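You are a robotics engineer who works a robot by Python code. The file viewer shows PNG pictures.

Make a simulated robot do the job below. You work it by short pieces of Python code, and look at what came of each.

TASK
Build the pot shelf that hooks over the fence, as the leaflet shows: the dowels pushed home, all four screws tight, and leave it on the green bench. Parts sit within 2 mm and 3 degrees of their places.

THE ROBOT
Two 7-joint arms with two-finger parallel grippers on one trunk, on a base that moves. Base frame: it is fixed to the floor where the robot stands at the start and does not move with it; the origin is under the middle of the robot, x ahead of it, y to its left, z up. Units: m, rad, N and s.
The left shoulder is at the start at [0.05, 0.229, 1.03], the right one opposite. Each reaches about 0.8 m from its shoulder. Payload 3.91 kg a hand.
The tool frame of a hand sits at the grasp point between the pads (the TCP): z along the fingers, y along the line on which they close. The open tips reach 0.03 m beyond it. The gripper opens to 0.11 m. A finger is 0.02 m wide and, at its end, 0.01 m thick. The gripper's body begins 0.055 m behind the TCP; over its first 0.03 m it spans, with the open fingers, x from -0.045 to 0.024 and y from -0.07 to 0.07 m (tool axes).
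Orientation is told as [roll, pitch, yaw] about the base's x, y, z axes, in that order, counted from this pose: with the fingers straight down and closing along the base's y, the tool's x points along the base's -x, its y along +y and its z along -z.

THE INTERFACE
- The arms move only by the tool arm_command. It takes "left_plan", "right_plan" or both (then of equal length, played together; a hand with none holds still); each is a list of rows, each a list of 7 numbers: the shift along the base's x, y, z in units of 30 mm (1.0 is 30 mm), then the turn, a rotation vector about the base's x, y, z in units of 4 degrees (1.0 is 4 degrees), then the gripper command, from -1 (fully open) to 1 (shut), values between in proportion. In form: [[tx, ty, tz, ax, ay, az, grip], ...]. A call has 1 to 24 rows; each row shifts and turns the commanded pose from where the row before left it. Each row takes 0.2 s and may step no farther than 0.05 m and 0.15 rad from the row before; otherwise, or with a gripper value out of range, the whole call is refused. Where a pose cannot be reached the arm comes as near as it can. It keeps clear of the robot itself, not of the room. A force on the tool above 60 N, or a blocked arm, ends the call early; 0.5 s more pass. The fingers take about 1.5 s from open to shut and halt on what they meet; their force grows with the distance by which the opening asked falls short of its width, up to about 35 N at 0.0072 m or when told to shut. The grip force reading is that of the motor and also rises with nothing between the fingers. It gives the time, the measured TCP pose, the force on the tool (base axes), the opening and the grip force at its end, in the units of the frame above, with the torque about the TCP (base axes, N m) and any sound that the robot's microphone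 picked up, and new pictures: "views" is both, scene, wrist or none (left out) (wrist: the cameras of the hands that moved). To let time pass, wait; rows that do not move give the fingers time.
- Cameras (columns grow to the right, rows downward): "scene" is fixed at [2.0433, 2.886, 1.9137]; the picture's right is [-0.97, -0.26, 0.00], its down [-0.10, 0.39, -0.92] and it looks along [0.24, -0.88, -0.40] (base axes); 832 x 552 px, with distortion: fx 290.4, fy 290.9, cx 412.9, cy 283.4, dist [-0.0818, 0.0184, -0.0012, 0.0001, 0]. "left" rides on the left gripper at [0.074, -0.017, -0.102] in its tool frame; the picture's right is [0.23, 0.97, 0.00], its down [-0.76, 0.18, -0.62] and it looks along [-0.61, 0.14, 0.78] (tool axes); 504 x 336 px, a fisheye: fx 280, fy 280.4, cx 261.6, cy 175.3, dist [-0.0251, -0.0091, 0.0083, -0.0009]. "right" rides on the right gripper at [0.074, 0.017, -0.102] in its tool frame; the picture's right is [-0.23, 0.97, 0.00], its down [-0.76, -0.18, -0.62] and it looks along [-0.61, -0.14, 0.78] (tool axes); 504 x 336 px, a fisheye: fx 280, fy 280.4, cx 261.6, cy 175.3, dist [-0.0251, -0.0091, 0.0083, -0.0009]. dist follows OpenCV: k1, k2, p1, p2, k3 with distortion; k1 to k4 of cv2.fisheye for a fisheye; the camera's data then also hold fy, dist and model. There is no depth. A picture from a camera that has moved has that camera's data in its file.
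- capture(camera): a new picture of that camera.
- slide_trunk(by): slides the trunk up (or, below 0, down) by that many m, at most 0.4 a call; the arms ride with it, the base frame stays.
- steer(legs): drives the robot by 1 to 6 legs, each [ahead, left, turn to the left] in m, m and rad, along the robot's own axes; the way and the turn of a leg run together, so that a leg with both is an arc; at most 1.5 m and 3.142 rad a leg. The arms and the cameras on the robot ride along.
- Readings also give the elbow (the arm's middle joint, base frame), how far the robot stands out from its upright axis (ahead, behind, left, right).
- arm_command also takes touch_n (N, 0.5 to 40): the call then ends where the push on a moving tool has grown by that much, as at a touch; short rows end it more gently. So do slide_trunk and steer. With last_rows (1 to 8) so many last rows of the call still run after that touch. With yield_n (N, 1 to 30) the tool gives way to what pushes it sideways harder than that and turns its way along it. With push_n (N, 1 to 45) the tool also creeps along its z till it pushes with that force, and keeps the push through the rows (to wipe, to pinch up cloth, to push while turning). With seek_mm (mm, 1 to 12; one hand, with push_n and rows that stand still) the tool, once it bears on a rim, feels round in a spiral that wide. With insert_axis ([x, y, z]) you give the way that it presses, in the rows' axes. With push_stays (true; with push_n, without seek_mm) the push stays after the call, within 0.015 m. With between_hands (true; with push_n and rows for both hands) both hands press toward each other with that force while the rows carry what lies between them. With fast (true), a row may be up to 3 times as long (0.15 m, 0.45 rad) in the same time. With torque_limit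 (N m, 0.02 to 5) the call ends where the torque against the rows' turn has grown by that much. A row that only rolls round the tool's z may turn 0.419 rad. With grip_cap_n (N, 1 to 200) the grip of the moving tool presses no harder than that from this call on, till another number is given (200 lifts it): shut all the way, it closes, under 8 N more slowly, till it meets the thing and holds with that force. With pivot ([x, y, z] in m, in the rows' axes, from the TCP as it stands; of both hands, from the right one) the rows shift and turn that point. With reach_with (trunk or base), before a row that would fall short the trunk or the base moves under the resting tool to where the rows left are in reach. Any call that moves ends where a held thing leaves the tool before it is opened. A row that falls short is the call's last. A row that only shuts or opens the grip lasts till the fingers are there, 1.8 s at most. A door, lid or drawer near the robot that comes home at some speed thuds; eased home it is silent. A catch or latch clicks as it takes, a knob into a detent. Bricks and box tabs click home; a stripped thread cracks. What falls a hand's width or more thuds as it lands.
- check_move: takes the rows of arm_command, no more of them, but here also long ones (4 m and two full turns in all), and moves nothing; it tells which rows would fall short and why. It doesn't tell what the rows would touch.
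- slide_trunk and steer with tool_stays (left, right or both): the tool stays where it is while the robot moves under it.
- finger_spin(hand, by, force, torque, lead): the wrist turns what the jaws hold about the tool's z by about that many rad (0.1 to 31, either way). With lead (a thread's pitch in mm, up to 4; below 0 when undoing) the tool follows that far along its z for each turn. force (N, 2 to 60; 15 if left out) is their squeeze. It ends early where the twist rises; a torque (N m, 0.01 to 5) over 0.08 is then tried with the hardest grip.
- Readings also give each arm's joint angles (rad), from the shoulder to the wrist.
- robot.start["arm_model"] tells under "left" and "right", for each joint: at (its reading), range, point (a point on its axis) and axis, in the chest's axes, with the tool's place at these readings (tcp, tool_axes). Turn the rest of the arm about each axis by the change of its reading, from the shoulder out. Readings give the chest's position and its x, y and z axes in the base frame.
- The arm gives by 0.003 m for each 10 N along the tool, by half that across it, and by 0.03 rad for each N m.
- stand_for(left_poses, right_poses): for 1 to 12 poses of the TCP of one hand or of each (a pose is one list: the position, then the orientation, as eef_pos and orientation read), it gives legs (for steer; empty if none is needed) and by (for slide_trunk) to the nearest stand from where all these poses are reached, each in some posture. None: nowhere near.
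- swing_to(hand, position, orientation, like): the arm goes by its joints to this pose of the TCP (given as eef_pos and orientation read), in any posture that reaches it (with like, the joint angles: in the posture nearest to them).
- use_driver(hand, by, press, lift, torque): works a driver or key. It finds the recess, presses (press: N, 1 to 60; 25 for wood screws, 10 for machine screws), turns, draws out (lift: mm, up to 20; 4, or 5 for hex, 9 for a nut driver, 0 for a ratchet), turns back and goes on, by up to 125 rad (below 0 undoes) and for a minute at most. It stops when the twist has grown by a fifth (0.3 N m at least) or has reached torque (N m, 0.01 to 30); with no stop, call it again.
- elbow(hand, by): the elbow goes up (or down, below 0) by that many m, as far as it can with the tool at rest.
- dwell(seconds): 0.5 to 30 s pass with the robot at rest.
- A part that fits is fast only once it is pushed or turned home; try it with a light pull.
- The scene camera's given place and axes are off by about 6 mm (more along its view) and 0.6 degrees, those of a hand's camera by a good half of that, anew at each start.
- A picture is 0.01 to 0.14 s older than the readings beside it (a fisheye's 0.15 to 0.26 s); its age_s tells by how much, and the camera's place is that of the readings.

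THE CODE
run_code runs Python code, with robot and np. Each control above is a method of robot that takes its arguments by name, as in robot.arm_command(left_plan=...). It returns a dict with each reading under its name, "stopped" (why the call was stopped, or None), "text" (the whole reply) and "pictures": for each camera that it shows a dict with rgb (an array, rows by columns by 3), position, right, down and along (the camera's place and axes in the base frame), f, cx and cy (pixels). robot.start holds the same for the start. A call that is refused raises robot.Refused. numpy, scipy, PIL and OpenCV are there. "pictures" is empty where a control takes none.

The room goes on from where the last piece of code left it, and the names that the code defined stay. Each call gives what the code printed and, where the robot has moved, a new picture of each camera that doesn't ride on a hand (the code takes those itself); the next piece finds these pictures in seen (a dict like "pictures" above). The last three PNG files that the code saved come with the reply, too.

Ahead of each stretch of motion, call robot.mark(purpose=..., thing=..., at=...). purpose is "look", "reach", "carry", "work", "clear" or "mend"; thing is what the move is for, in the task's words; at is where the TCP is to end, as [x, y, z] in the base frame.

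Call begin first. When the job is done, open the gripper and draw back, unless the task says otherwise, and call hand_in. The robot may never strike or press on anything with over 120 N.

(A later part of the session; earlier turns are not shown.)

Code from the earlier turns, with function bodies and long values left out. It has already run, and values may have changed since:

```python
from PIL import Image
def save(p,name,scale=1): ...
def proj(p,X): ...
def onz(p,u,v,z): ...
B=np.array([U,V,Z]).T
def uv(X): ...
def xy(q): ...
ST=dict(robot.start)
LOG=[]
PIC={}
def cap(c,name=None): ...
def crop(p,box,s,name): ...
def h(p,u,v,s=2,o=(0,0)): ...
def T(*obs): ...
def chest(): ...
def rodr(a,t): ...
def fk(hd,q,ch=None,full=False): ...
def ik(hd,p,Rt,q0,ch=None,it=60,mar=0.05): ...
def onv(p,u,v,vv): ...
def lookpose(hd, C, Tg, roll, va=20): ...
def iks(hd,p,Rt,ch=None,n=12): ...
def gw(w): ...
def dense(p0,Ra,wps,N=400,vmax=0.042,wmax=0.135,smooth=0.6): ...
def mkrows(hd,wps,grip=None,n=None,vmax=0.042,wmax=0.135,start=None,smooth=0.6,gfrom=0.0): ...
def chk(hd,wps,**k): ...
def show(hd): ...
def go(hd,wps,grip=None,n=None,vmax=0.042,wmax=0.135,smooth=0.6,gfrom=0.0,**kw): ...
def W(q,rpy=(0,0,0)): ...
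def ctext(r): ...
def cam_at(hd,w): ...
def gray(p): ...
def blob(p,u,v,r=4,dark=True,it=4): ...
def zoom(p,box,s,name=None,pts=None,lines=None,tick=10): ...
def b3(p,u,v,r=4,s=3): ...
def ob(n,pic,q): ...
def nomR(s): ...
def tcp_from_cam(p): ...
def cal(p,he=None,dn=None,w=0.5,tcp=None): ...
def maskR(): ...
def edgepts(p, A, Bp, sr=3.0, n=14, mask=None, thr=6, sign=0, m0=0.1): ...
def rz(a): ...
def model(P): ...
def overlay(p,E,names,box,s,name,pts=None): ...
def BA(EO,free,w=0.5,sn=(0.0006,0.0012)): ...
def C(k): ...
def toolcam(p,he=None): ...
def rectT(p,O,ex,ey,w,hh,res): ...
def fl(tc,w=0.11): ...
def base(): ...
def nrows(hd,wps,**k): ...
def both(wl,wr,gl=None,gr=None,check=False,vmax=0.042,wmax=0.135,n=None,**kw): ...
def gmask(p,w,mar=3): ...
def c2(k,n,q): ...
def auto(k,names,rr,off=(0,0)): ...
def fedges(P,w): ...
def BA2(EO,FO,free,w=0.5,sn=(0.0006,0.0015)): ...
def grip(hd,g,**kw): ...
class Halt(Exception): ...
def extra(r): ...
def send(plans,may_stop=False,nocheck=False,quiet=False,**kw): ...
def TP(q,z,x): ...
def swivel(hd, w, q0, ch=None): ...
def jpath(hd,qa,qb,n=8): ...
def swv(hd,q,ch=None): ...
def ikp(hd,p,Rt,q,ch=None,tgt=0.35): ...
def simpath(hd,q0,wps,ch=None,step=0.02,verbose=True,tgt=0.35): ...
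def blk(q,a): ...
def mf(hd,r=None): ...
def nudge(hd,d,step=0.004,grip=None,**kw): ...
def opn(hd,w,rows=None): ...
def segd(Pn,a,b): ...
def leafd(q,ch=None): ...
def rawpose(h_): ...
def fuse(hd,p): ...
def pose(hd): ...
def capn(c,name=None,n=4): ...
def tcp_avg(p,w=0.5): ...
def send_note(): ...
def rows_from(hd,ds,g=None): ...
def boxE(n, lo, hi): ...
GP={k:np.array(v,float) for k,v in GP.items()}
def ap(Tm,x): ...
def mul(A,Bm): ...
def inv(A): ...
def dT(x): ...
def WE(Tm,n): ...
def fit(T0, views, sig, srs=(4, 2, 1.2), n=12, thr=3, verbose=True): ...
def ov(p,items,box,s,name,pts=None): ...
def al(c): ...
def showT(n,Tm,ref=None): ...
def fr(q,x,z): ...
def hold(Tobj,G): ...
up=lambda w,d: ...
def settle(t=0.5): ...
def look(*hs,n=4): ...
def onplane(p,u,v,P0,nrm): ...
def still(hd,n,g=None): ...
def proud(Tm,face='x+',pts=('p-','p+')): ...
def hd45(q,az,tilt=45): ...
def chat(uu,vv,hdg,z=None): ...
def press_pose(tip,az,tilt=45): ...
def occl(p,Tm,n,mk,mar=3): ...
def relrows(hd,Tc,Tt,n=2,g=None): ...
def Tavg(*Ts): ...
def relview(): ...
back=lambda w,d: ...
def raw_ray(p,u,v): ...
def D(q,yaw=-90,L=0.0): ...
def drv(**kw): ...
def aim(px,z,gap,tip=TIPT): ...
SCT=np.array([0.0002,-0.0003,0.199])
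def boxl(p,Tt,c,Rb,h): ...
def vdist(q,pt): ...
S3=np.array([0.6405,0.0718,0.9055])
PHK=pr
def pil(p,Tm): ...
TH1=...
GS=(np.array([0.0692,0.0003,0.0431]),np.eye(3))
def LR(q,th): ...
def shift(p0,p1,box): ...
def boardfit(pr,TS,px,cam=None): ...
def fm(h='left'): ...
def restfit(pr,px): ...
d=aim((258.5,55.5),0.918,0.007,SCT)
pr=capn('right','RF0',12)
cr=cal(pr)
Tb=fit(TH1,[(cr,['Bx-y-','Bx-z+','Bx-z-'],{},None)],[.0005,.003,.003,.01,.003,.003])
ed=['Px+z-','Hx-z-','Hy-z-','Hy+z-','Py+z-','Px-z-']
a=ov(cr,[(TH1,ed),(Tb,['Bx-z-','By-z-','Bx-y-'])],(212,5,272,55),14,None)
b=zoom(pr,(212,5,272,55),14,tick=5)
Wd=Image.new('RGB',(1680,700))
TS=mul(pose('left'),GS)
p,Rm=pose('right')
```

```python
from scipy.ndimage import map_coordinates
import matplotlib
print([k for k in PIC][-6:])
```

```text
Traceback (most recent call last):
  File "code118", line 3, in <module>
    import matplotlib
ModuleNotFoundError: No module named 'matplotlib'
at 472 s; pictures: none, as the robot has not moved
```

```python
from scipy.ndimage import map_coordinates
print([k for k in PIC][-6:])
def prof(c,Tm,A,Bp,dirn,offs,n=30,chn=None):
    # profile of brightness on the line A..Bp (product frame) shifted along dirn
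    g=c['rgb'].astype(float); g=g.mean(2) if chn is None else (g*np.array(chn)).sum(2)
    out=[]
    for o in offs:
        X=np.linspace(np.array(A,float),np.array(Bp,float),n)+o*np.array(dirn,float); q=proj(c,ap(Tm,X))
        out.append(map_coordinates(g,[q[:,1],q[:,0]],order=3).mean())
    return np.array(out)
def edges1(offs,pf,k=3):
    d=np.gradient(pf,offs); a=np.abs(d); idx=[i for i in range(1,len(a)-1) if a[i]>a[i-1] and a[i]>=a[i+1]]
    idx=sorted(idx,key=lambda i:-a[i])[:k]; res=[]
    for i in sorted(idx):
        den=a[i-1]-2*a[i]+a[i+1]; s=0.5*(a[i-1]-a[i+1])/den; res.append((round((offs[i]+s*(offs[1]-offs[0]))*1e3,2),round(d[i]/1e3,1)))
    return res
offs=np.arange(-0.008,0.008,0.00025)
ks=[k for k in PIC if k.startswith('R')][-3:]
for k in [ks[0],'RF0']:
    c=cal(PIC[k]); print(k,uv(c['position']).round(4))
    print(' board top near edge',edges1(offs,prof(c,TH1,(0,-0.178,-0.08),(0,-0.16,-0.08),(0,0,1),offs)))
    print(' board top near edge 2',edges1(offs,prof(c,TH1,(0,-0.152,-0.08),(0,-0.142,-0.08),(0,0,1),offs)))
    print(' hook bottom near edge',edges1(offs,prof(c,TH1,(0.058,-0.185,-0.08),(0.058,-0.165,-0.08),(0,0,1),offs)))
    print(' board far edge',edges1(offs,prof(c,TH1,(0,-0.14,0.08),(0,-0.11,0.08),(0,0,1),offs),2))
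    print(' board top end',edges1(offs,prof(c,TH1,(0,-0.191,-0.075),(0,-0.191,-0.05),(0,1,0),offs),2))
    print(np.round(prof(c,TH1,(0,-0.178,-0.08),(0,-0.16,-0.08),(0,0,1),offs[::2])).astype(int).tolist())
```

```text
['R172', 'R173', 'R174', 'R175', 'R176', 'RF0']
R175 [ 0.6764 -0.0486  1.2352]
 board top near edge [(np.float64(-2.66), np.float64(30.8)), (np.float64(0.01), np.float64(33.0)), (np.float64(2.05), np.float64(-7.2))]
 board top near edge 2 [(np.float64(-3.01), np.float64(18.0)), (np.float64(-0.25), np.float64(55.5)), (np.float64(1.87), np.float64(-6.8))]
 hook bottom near edge [(np.float64(0.03), np.float64(26.8)), (np.float64(3.22), np.float64(28.1)), (np.float64(5.57), np.float64(-6.1))]
 board far edge [(np.float64(-5.79), np.float64(-5.9)), (np.float64(-0.0), np.float64(-36.2))]
 board top end [(np.float64(-3.27), np.float64(-4.8)), (np.float64(-1.06), np.float64(50.5))]
[38, 38, 39, 39, 39, 37, 35, 33, 32, 35, 46, 61, 74, 81, 86, 96, 112, 127, 136, 137, 134, 131, 128, 127, 127, 127, 127, 127, 128, 128, 129, 129]
RF0 [ 0.6781 -0.0473  1.204 ]
 board top near edge [(np.float64(-2.33), np.float64(31.0)), (np.float64(0.88), np.float64(30.7)), (np.float64(2.85), np.float64(-6.8))]
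 board top near edge 2 [(np.float64(-2.44), np.float64(42.8)), (np.float64(0.02), np.float64(25.6)), (np.float64(2.59), np.float64(-4.7))]
 hook bottom near edge [(np.float64(0.94), np.float64(26.5)), (np.float64(4.83), np.float64(24.8)), (np.float64(7.22), np.float64(-5.6))]
 board far edge [(np.float64(-5.26), np.float64(-5.9)), (np.float64(0.76), np.float64(-34.5))]
 board top end [(np.float64(-3.83), np.float64(-4.7)), (np.float64(-1.8), np.float64(49.3))]
[38, 39, 39, 38, 38, 37, 36, 35, 34, 35, 41, 54, 70, 80, 84, 85, 90, 101, 116, 130, 136, 135, 132, 129, 128, 127, 126, 126, 127, 127, 128, 129]
at 472 s; pictures: none, as the robot has not moved
```

```python
for k in ['R175','RF0']:
    c=cal(PIC[k]); dz={'R175':0.0,'RF0':0.0009}[k]; print(k)
    for x in (0.005,0.025,0.035,0.045,0.052):
        print('  corner x',x,edges1(offs,prof(c,TH1,(x-0.003,-0.191,-0.08+dz),(x+0.003,-0.191,-0.08+dz),(0,1,0),offs,n=5),1))
    print('  notch',edges1(offs,prof(c,TH1,(0.025,-0.155,-0.08+dz),(0.033,-0.155,-0.08+dz),(0,1,0),offs,n=5),2))
# tray as a fixed reference: near rim (outer edge along v) and -v rim
I=(np.zeros(3),B)
o2=np.arange(-0.01,0.01,0.00025)
for nm,p_ in [('PHK',PHK),('R174',PIC['R174']),('R175',PIC['R175']),('RF0',PIC['RF0'])]:
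    c=cal(p_)
    print(nm,'near rim',edges1(o2,prof(c,I,(0.584,-0.025,0.897),(0.584,-0.005,0.897),(1,0,0),o2,chn=(1,-1,0)),2),'side rim',edges1(o2,prof(c,I,(0.60,-0.04,0.897),(0.625,-0.04,0.897),(0,1,0),o2,chn=(1,-1,0)),2))
```

```text
R175
  corner x 0.005 [(np.float64(-2.38), np.float64(21.9))]
  corner x 0.025 [(np.float64(0.39), np.float64(11.7))]
  corner x 0.035 [(np.float64(-1.33), np.float64(8.6))]
  corner x 0.045 [(np.float64(-0.77), np.float64(8.2))]
  corner x 0.052 [(np.float64(6.3), np.float64(7.0))]
  notch [(np.float64(-0.3), np.float64(-29.5)), (np.float64(7.22), np.float64(13.8))]
RF0
  corner x 0.005 [(np.float64(4.56), np.float64(20.2))]
  corner x 0.025 [(np.float64(1.8), np.float64(31.1))]
  corner x 0.035 [(np.float64(0.04), np.float64(29.6))]
  corner x 0.045 [(np.float64(-1.78), np.float64(20.5))]
  corner x 0.052 [(np.float64(-3.14), np.float64(12.1))]
  notch [(np.float64(0.72), np.float64(-11.1)), (np.float64(5.86), np.float64(-15.4))]
PHK near rim [(np.float64(-2.24), np.float64(23.0)), (np.float64(5.92), np.float64(-5.4))] side rim [(np.float64(0.97), np.float64(22.1)), (np.float64(7.61), np.float64(-8.0))]
R174 near rim [(np.float64(-2.12), np.float64(20.8)), (np.float64(6.52), np.float64(-4.8))] side rim [(np.float64(1.09), np.float64(21.0)), (np.float64(8.49), np.float64(-7.4))]
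R175 near rim [(np.float64(-1.43), np.float64(20.9)), (np.float64(6.86), np.float64(-3.6))] side rim [(np.float64(-0.49), np.float64(18.5)), (np.float64(3.73), np.float64(-10.8))]
RF0 near rim [(np.float64(-1.02), np.float64(22.9)), (np.float64(7.2), np.float64(-4.0))] side rim [(np.float64(-1.07), np.float64(18.9)), (np.float64(2.84), np.float64(-11.2))]
at 472 s; pictures: none, as the robot has not moved
```

```python
p,Rm=pose('right'); hc=p+Rm@np.array([0.0001,-0.0003,0.187])
Rn=W((0,0,0),(0,0,-65))[1]
tg=(hc+np.array([0,0,0.003])-Rn@np.array([0.0001,-0.0003,0.187]),Rn); print(uv(tg[0]-p))
robot.mark(purpose='mend',thing='first hook screw that did not bite: line the board up with the hook',at=list(map(float,tg[0])))
go('right',[tg],wmax=0.12)
pr,=look('right',n=12); cr=cal(pr); show('left'); show('right')
ed=['Px+z-','Px+y-','Hy-z-','Hy-z+','Bx-z-','By-z-','Bx-y-','Bx-z+']
ov(cr,[(TH1,ed)],(200,0,380,170),6,'a.png'); zoom(pr,(215,10,315,90),12,'b.png',tick=5)
```

```text
[-0.0017  0.0013  0.003 ]
right uvz [ 0.6272 -0.1041  1.1017] rpy(b) [ -0.22  -0.01 -64.93] w 0.0418 gf 30.5 F [-0.5  0.2 -3.8] M [ 0.01  0.01 -0.02] elbow [ 0.636 -0.401  1.288] q [ 1.64  0.5  -1.54  2.14 -1.48  1.59 -0.35]
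  err mm [ 0.8  0.4 -1.5] deg [-0.11  0.19  0.07]
left uvz [ 0.8009 -0.103   0.9867] rpy(b) [-27.18 -89.34 -62.74] w 0.0178 gf 34.8 F [ 0.3  0.2 -1.5] M [0.32 0.27 0.  ] elbow [0.602 0.276 1.11 ] q [ 1.03  0.36 -1.59  1.11  0.    0.82  1.03]
right uvz [ 0.6266 -0.1031  1.1021] rpy(b) [ -0.26   0.03 -65.16] w 0.0418 gf 30.7 F [ 0.3 -0.7 -2.9] M [-0.07 -0.   -0.01] elbow [ 0.636 -0.401  1.288] q [ 1.64  0.5  -1.54  2.14 -1.48  1.59 -0.35]
at 475 s; pictures: scene, a.png, b.png
```

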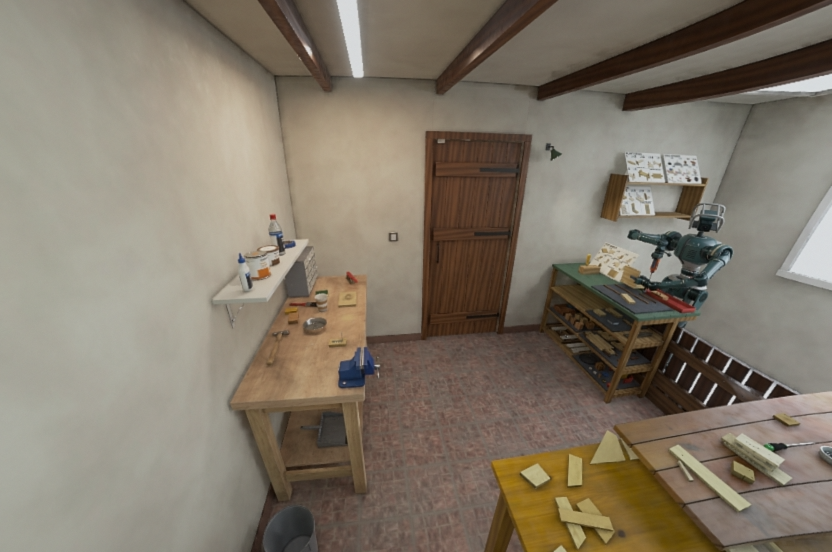

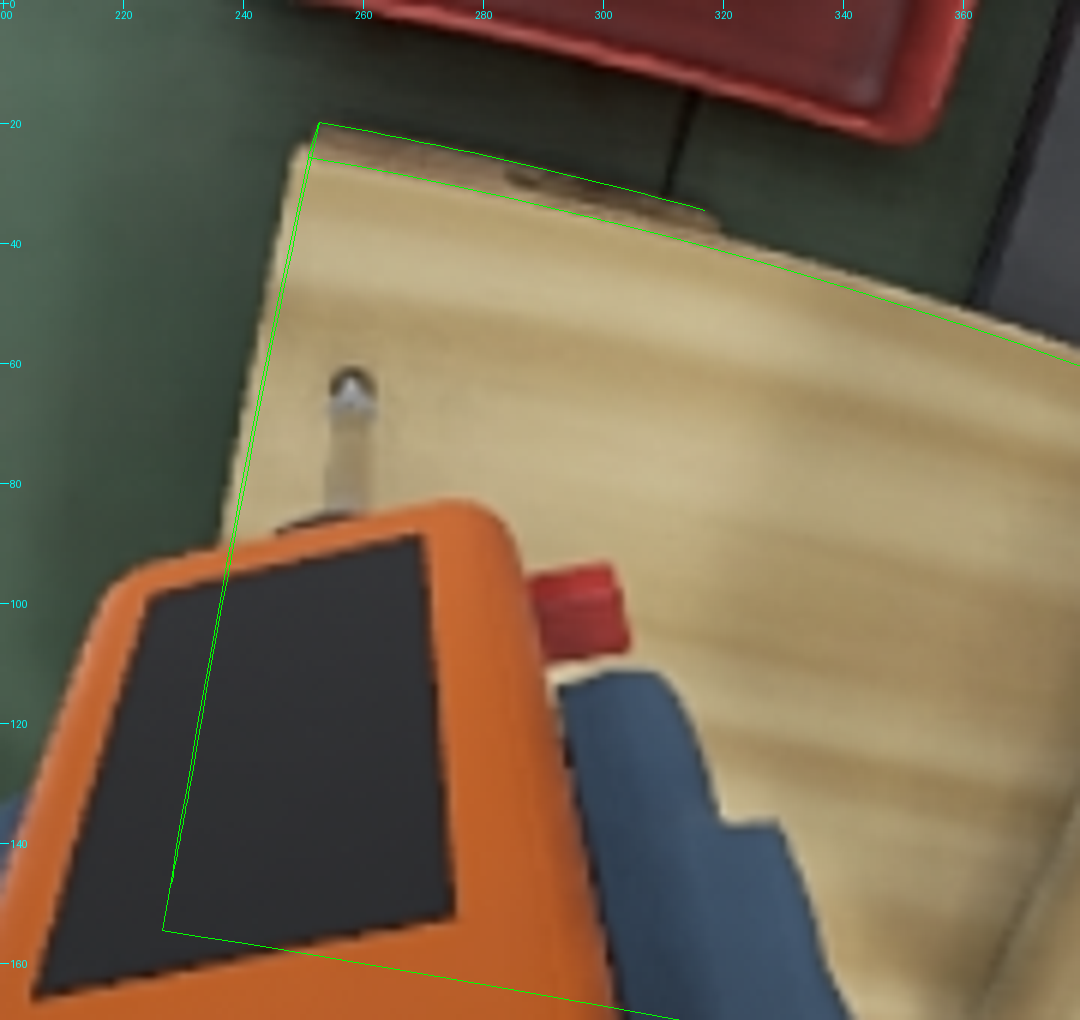

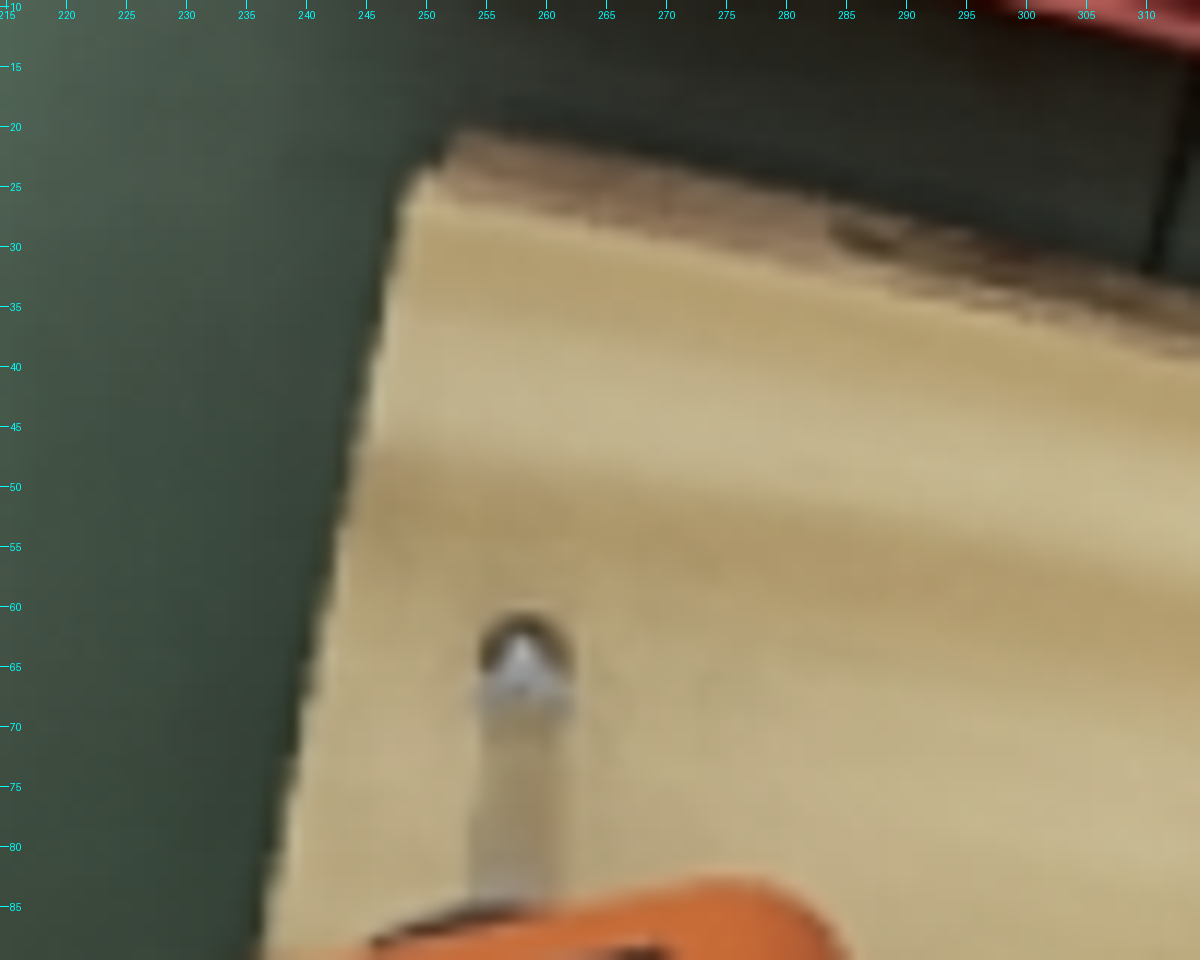

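```python
def offs_now(pr):
    c=cal(pr); f=lambda A,Bp,d,k=1,n=30:[(float(a),float(b)) for a,b in edges1(offs,prof(c,TH1,A,Bp,d,offs,n=n),k)]
    print('cam',uv(c['position']).round(4))
    print(' board end, near',f((0,-0.191,-0.075),(0,-0.191,-0.055),(0,1,0)),'far',f((0,-0.191,-0.04),(0,-0.191,-0.02),(0,1,0)))
    print(' board side',f((0,-0.185,-0.08),(0,-0.16,-0.08),(0,0,1),2),'bottom edge',f((0.018,-0.09,-0.08),(0.018,-0.04,-0.08),(0,0,1)))
    print(' hook bottom side',f((0.058,-0.185,-0.08),(0.058,-0.16,-0.08),(0,0,1),2),f((0.058,-0.14,-0.08),(0.058,-0.115,-0.08),(0,0,1),2))
    return c,f
c,f=offs_now(pr)
for x in (0.035,0.042,0.05):
    print(x,' hook near end',f((x-0.002,-0.191,-0.079),(x+0.002,-0.191,-0.079),(0,1,0),n=5),' plate far end',f((x-0.002,-0.111,-0.079),(x+0.002,-0.111,-0.079),(0,1,0),n=5),'notch',f((0.025,-0.155,-0.079),(0.033,-0.155,-0.079),(0,1,0),n=5))
zoom(pr,(240,12,330,48),16,'a.png',tick=5)
```

```text
cam [ 0.6139 -0.0274  1.206 ]
 board end, near [(-2.26, 66.3)] far [(-2.17, 67.5)]
 board side [(-6.23, 30.8), (0.08, 27.8)] bottom edge [(-0.63, 65.2)]
 hook bottom side [(0.29, 24.9), (4.95, 10.3)] [(0.04, 16.3), (4.95, 31.6)]
0.035  hook near end [(-0.31, 41.2)]  plate far end [(-1.02, -15.6)] notch [(0.89, -15.4)]
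0.042  hook near end [(-0.38, 27.6)]  plate far end [(0.29, -23.6)] notch [(0.89, -15.4)]
0.05  hook near end [(-0.1, 19.7)]  plate far end [(1.92, -15.9)] notch [(0.89, -15.4)]
at 475 s; pictures: a.png
```

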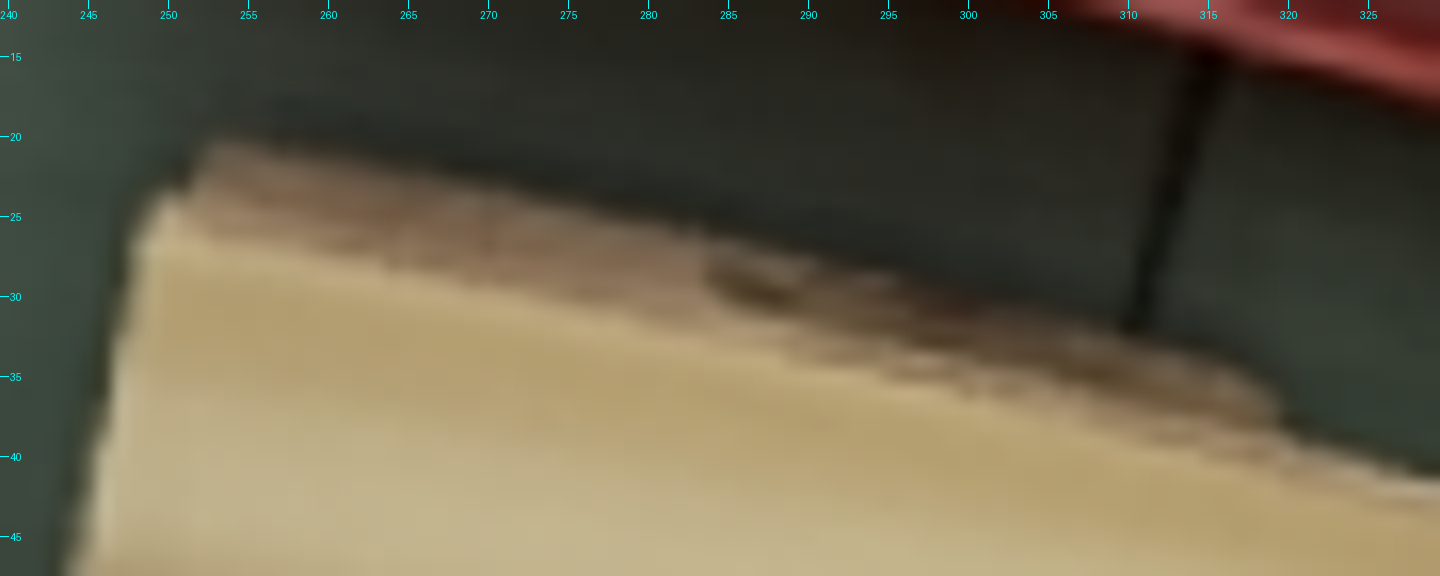

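```python
send({'left':rows_from('left',[(0.0012,0,0.001),(0.0011,0,0),(0,0,0)]),'right':rows_from('right',[(0.0012,0,0.0),(0.0011,0,0),(0,0,0)])})
pr,=look('right',n=12); show('left'); show('right')
c,f=offs_now(pr)
for x in (0.035,0.042,0.05):
    print(x,' hook near end',f((x-0.002,-0.191,-0.079),(x+0.002,-0.191,-0.079),(0,1,0),n=5),' plate far end',f((x-0.002,-0.111,-0.079),(x+0.002,-0.111,-0.079),(0,1,0),n=5),'notch',f((0.025,-0.155,-0.079),(0.033,-0.155,-0.079),(0,1,0),n=5))
zoom(pr,(230,12,330,82),14,'a.png',tick=5)
```

```text
left uvz [ 0.8033 -0.1027  0.9862] rpy(b) [ -7.31 -89.42 -82.63] w 0.0178 gf 35.0 F [-0.8 -0.3 -2.6] M [ 0.28  0.1  -0.04] elbow [0.602 0.274 1.113] q [ 1.03  0.35 -1.59  1.1   0.    0.83  1.03]
right uvz [ 0.6285 -0.1045  1.104 ] rpy(b) [ -0.24  -0.02 -65.16] w 0.0418 gf 30.4 F [ 0.4 -0.3 -3.8] M [-0.02  0.01  0.  ] elbow [ 0.629 -0.405  1.291] q [ 1.65  0.5  -1.54  2.13 -1.48  1.59 -0.36]
left uvz [ 0.8033 -0.1027  0.9861] rpy(b) [ -7.64 -89.38 -82.25] w 0.0178 gf 34.5 F [-1.   0.2 -3.4] M [ 0.26  0.15 -0.06] elbow [0.602 0.274 1.113] q [ 1.03  0.35 -1.59  1.1   0.    0.83  1.03]
right uvz [ 0.6286 -0.1045  1.1038] rpy(b) [ -0.23  -0.02 -65.17] w 0.0418 gf 30.8 F [ 0.1  0.6 -3. ] M [0. 0. 0.] elbow [ 0.629 -0.405  1.291] q [ 1.65  0.5  -1.54  2.13 -1.48  1.59 -0.36]
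cam [ 0.6157 -0.0287  1.2076]
 board end, near [(0.48, 66.9)] far [(0.6, 65.3)]
 board side [(-4.89, 31.2), (1.47, 25.3)] bottom edge [(0.87, 67.0)]
 hook bottom side [(1.57, 25.8), (6.37, 9.7)] [(1.24, 16.8), (6.44, 29.0)]
0.035  hook near end [(0.2, 51.9)]  plate far end [(-0.89, -18.3)] notch [(0.29, -12.9)]
0.042  hook near end [(0.11, 34.5)]  plate far end [(0.39, -13.0)] notch [(0.29, -12.9)]
0.05  hook near end [(0.4, 15.5)]  plate far end [(-1.17, -11.4)] notch [(0.29, -12.9)]
at 476 s; pictures: scene, a.png
```

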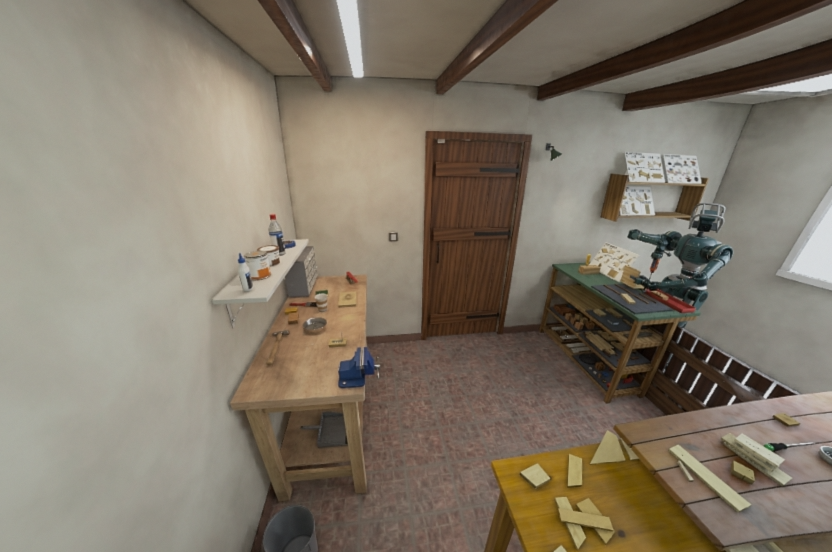

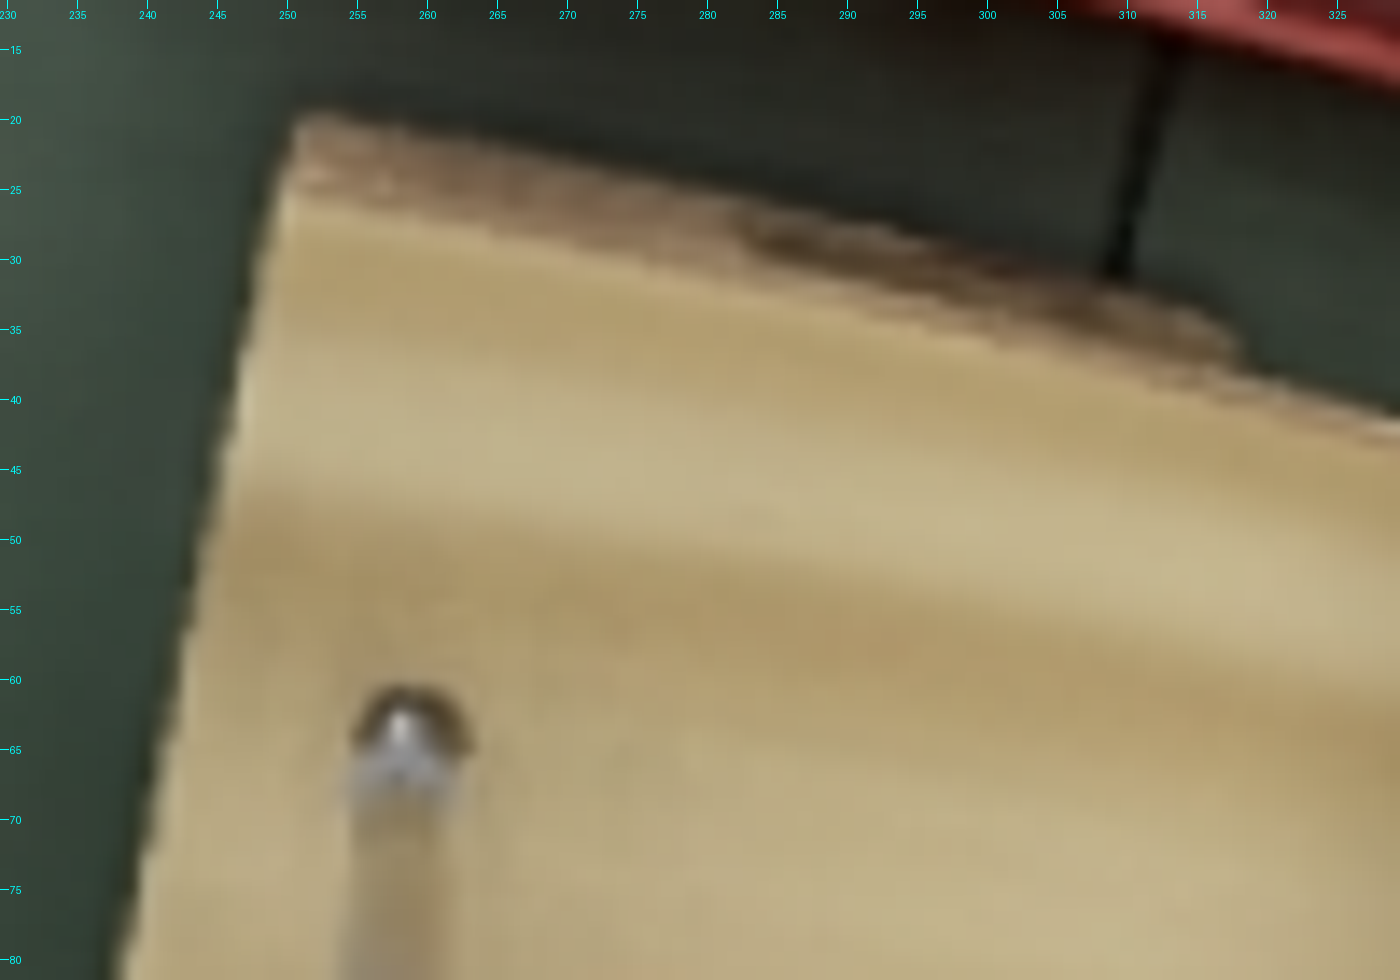

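```python
p,Rm=pose('right'); d=uv(Rm@np.array([0,0.0008,0]))
robot.mark(purpose='work',thing='first hook screw',at=list(map(float,p+np.array([0,0,-0.022]))))
send({'right':rows_from('right',[d])},quiet=True)
r=drv(by=120,press=25,lift=4)
pr,=look('right',n=8)
c,f=offs_now(pr)
zoom(pr,(230,12,330,92),12,'a.png',tick=5)
```

```text
stopped: the driver has come to a stand: the screw is home, or wants a harder push
['turned: 0.0']
right uvz [ 0.632  -0.1067  1.083 ] rpy(b) [ -0.69   0.62 -63.63] w 0.0418 gf 29.7 F [ 0.5 -0.  -3.9] M [ 0.01 -0.04 -0.05] elbow [ 0.63  -0.408  1.273] q [ 1.6   0.51 -1.57  2.13 -1.53  1.57 -0.41]
left uvz [ 0.8029 -0.1031  0.987 ] rpy(b) [  6.39 -89.6  -96.42] w 0.0178 gf 35.2 F [-2.4  0.  -3.2] M [ 0.28  0.13 -0.05] elbow [0.602 0.271 1.112] q [ 1.03  0.35 -1.58  1.09  0.    0.83  1.03]
cam [ 0.6177 -0.032   1.1878]
 board end, near [(1.49, 72.5)] far [(1.64, 73.3)]
 board side [(-4.91, 32.3), (1.01, 30.4)] bottom edge [(0.47, 73.9)]
 hook bottom side [(1.29, 26.9), (5.78, 11.7)] [(1.06, 24.3), (5.78, 34.2)]
at 501 s; pictures: scene, a.png
```

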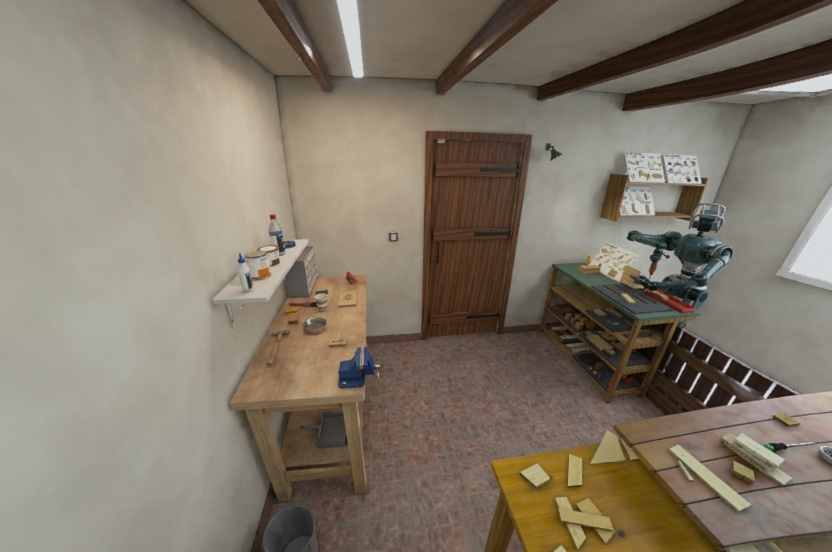

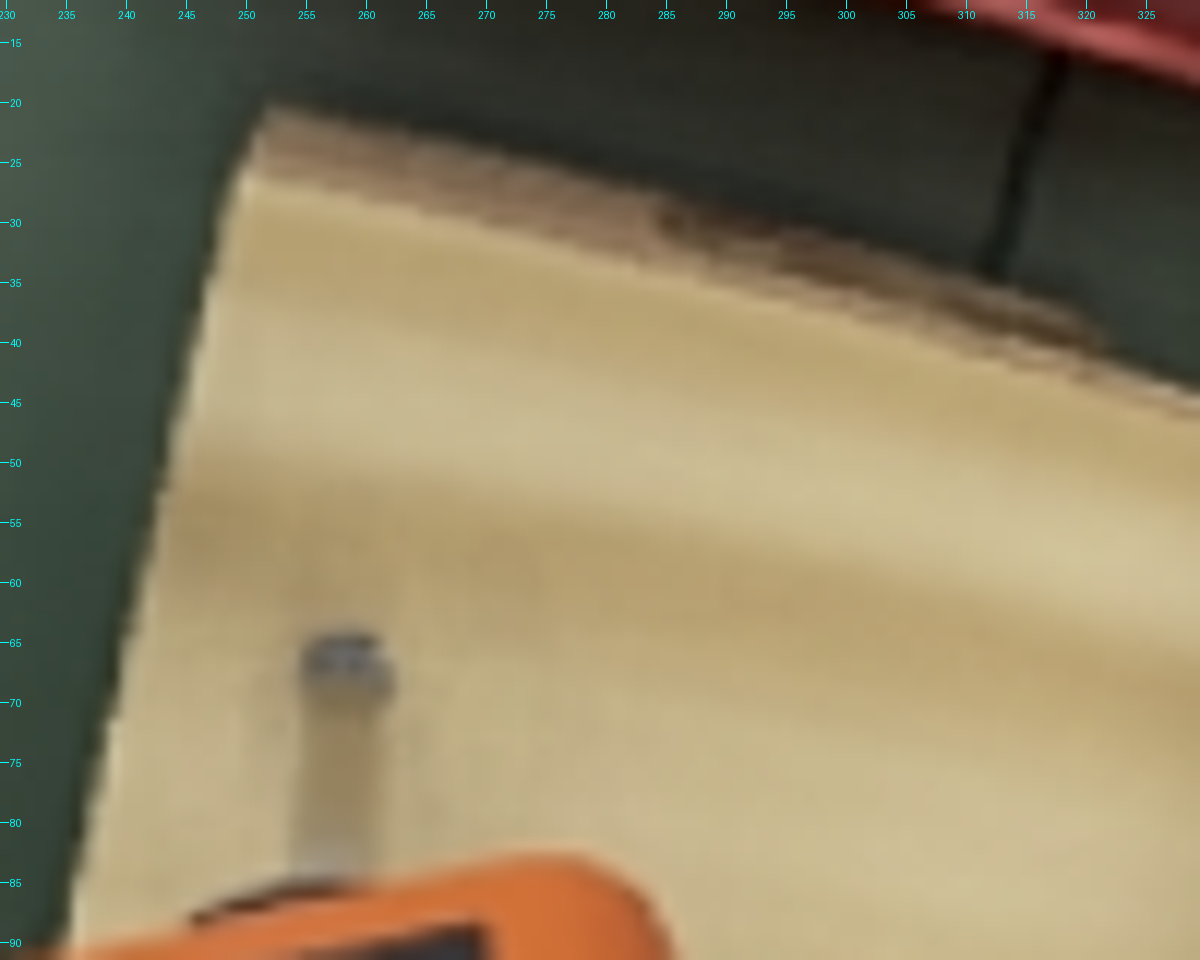

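```python
p,Rm=pose('right'); q0=uv(p)
wp=[W((q0[0],q0[1],q0[2]+0.03),(0,0,-66)),W((0.637,0.0,1.115),(0,0,-78)),W((0.6405,0.062,1.10),(0,0,-85)),D((S3[0],S3[1],0.920),-86)]
robot.mark(purpose='reach',thing='second hook screw, with the driver',at=list(map(float,wp[-1][0])))
go('right',wp,vmax=0.032)
pr,=look('right'); cr=cal(pr)
zoom(pr,(230,25,290,85),14,'a.png',tick=5,pts=[proj(cr,xy(S3))[0]]); ov(cr,[(TH1,['t-','t+'])],(0,0,504,336),2,'r.png')
```

```text
right uvz [0.6409 0.073  1.0836] rpy(b) [ -0.39   0.09 -85.96] w 0.0418 gf 30.6 F [ 0.2 -0.8 -3.1] M [-0.02 -0.01  0.  ] elbow [ 0.659 -0.227  1.278] q [ 1.62 -0.08 -1.58  1.6  -1.52  1.55  0.04]
  err mm [ 0.4  1.2 -0.9] deg [0.06 0.4  0.04]
at 504 s; pictures: scene, a.png, r.png
```

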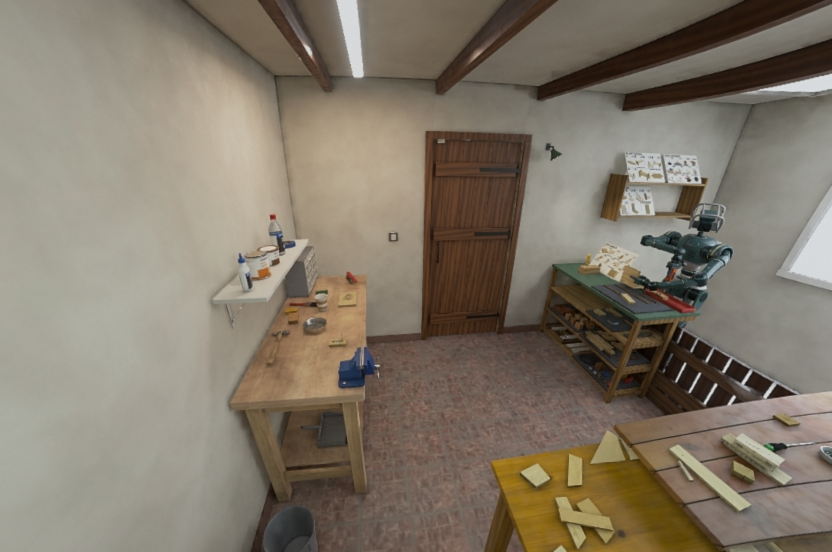

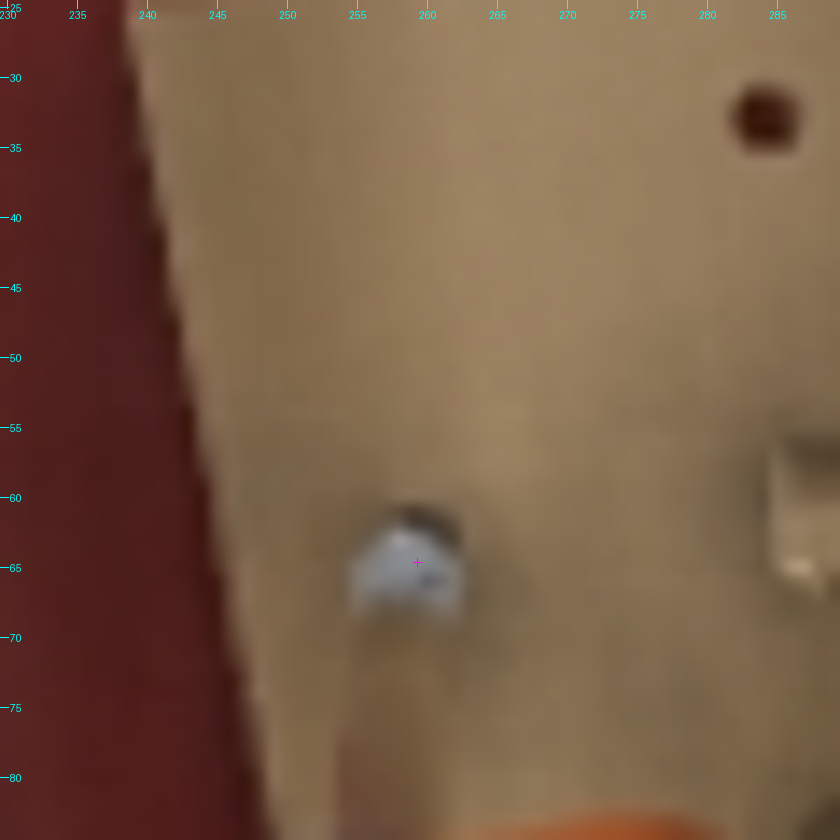

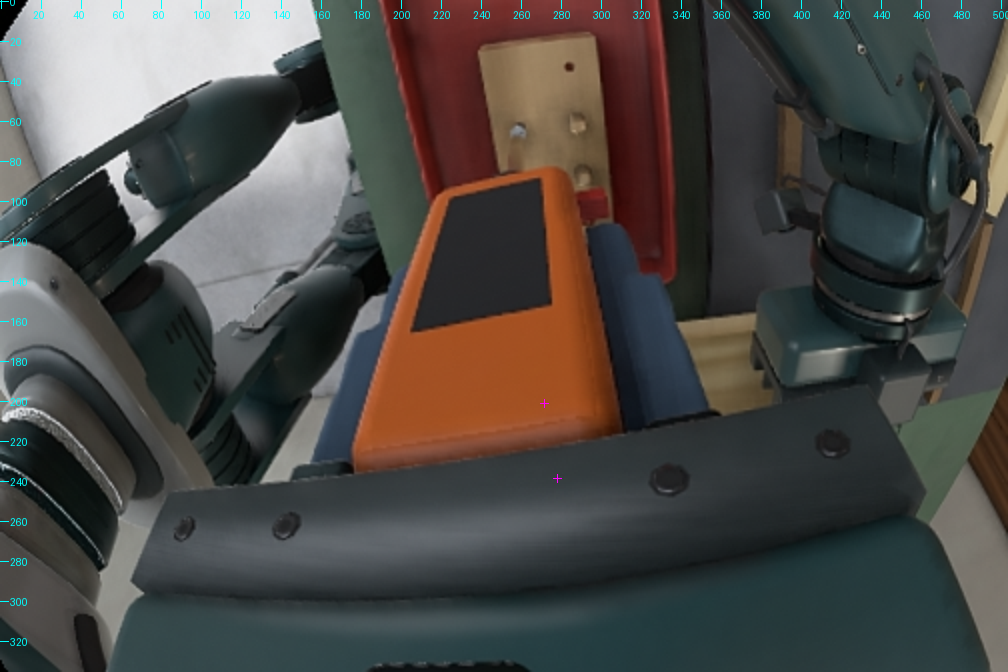

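```python
d=aim((258.5,66.0),0.9055,0.007)
nudge('right',d,step=0.005)
r=drv(by=1.0,press=5,lift=20)
pr,=look('right')
zoom(pr,(215,20,315,110),10,'a.png'); ov(cal(pr),[(TH1,['t-','t+']+al('B'))],(290,30,490,190),6,'b.png')
```

```text
target [0.6395 0.0705 0.9055] tip [0.6393 0.0731 0.9194] move [ 0.0001 -0.0026 -0.0069]
right uvz [0.6419 0.0692 1.0791] rpy(b) [ -0.4    0.13 -86.04] w 0.0418 gf 30.8 F [-0.9 -0.5 -4. ] M [ 0.01 -0.02  0.02] elbow [ 0.658 -0.231  1.276] q [ 1.61 -0.07 -1.59  1.6  -1.53  1.54  0.04]
stopped: None
['turned: 0.0']
right uvz [0.6427 0.0697 1.0873] rpy(b) [  -0.32   -0.35 -151.99] w 0.0418 gf 31.0 F [ 0.5 -0.5 -3.6] M [-0.02  0.01 -0.02] elbow [ 0.658 -0.229  1.284] q [ 1.63 -0.07 -1.59  1.6  -1.5   1.55  1.19]
left uvz [ 0.8033 -0.1025  0.9871] rpy(b) [ -4.19 -89.91 -85.73] w 0.0178 gf 35.3 F [ 1.2 -0.4 -1.5] M [-0.4  -0.06  0.07] elbow [0.6   0.273 1.11 ] q [ 1.03  0.35 -1.58  1.09  0.    0.83  1.02]
at 543 s; pictures: scene, a.png, b.png
```

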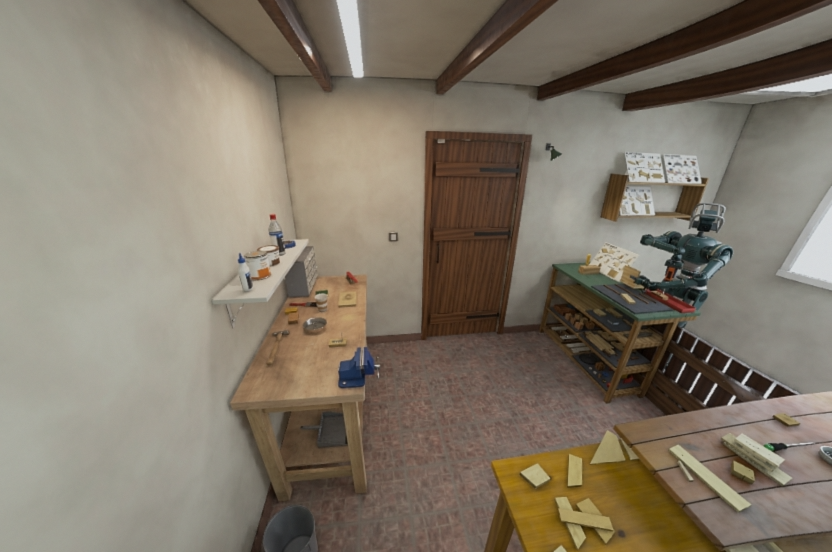

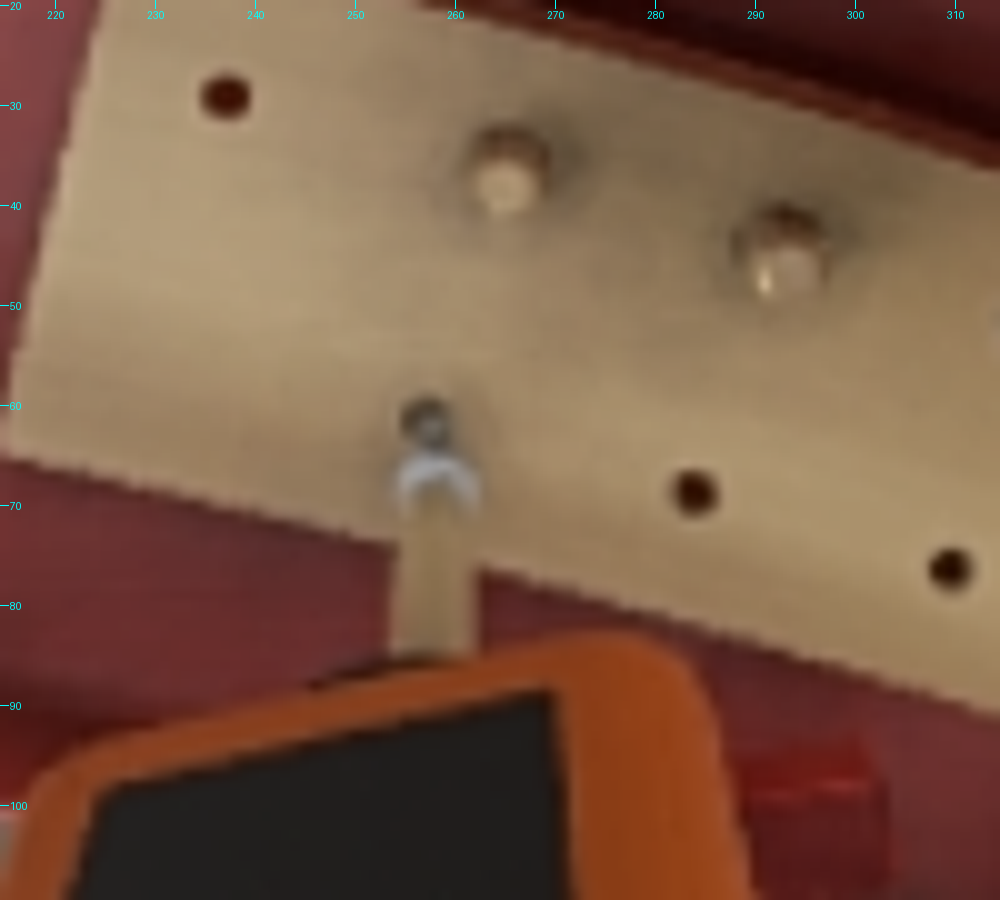

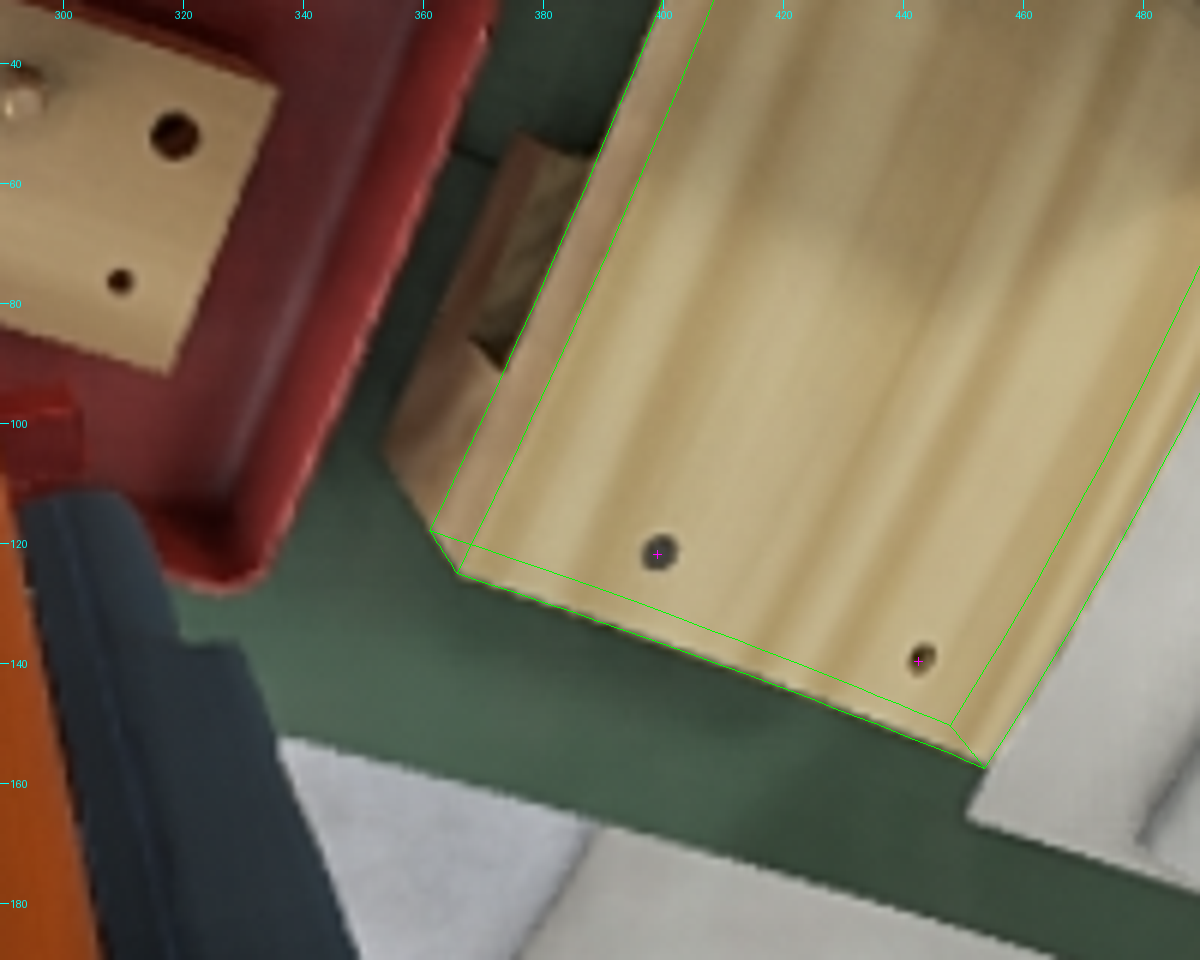

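```python
hp=uv(onz(cal(pr),443.3,139.2,0.918)); print(hp)
wp=[W((0.638,0.0,1.15),(0,0,-135)),W((0.631,-0.15,1.15),(0,0,-100)),W((hp[0],hp[1],0.918+0.199+0.013),(0,0,-92))]
o=simpath('right',ST['right_joint angles'],wp+[W((hp[0],hp[1],1.08),(0,0,-92))],tgt=swv('right',np.array(ST['right_joint angles'])),verbose=False); print([leafd(a[0]) for a in o])
robot.mark(purpose='carry',thing='second hook screw',at=list(map(float,wp[-1][0])))
p,Rm=pose('right')
rr=rows_from('right',[(0,0,0.012),(0,0,0.014)])+mkrows('right',wp,vmax=0.032,start=(p+np.array([0,0,0.026]),Rm))
send({'right':rr})
pr,=look('right',n=6); cr=cal(pr); show('left')
zoom(pr,(230,30,290,90),14,'b.png',tick=5); save(pr,'r.png',2)
```

```text
[ 0.6297 -0.1861  0.918 ]
[[0.18, 0.194, 0.292], [0.19, 0.193, 0.143], [0.186, 0.186, 0.105], [0.16, 0.147, 0.104]]
right uvz [ 0.6302 -0.186   1.1304] rpy(b) [  0.04  -0.04 -92.13] w 0.0418 gf 30.6 F [-0.4 -0.1 -3. ] M [-0.02 -0.01  0.01] elbow [ 0.588 -0.48   1.274] q [ 1.59  0.79 -1.38  2.25 -1.43  1.72 -0.05]
left uvz [ 0.8027 -0.1027  0.9872] rpy(b) [  7.17 -89.93 -97.14] w 0.0178 gf 35.6 F [ 0.4  0.6 -0.5] M [0.01 0.07 0.03] elbow [0.6   0.273 1.11 ] q [ 1.03  0.35 -1.58  1.09  0.    0.84  1.02]
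at 547 s; pictures: scene, b.png, r.png
```

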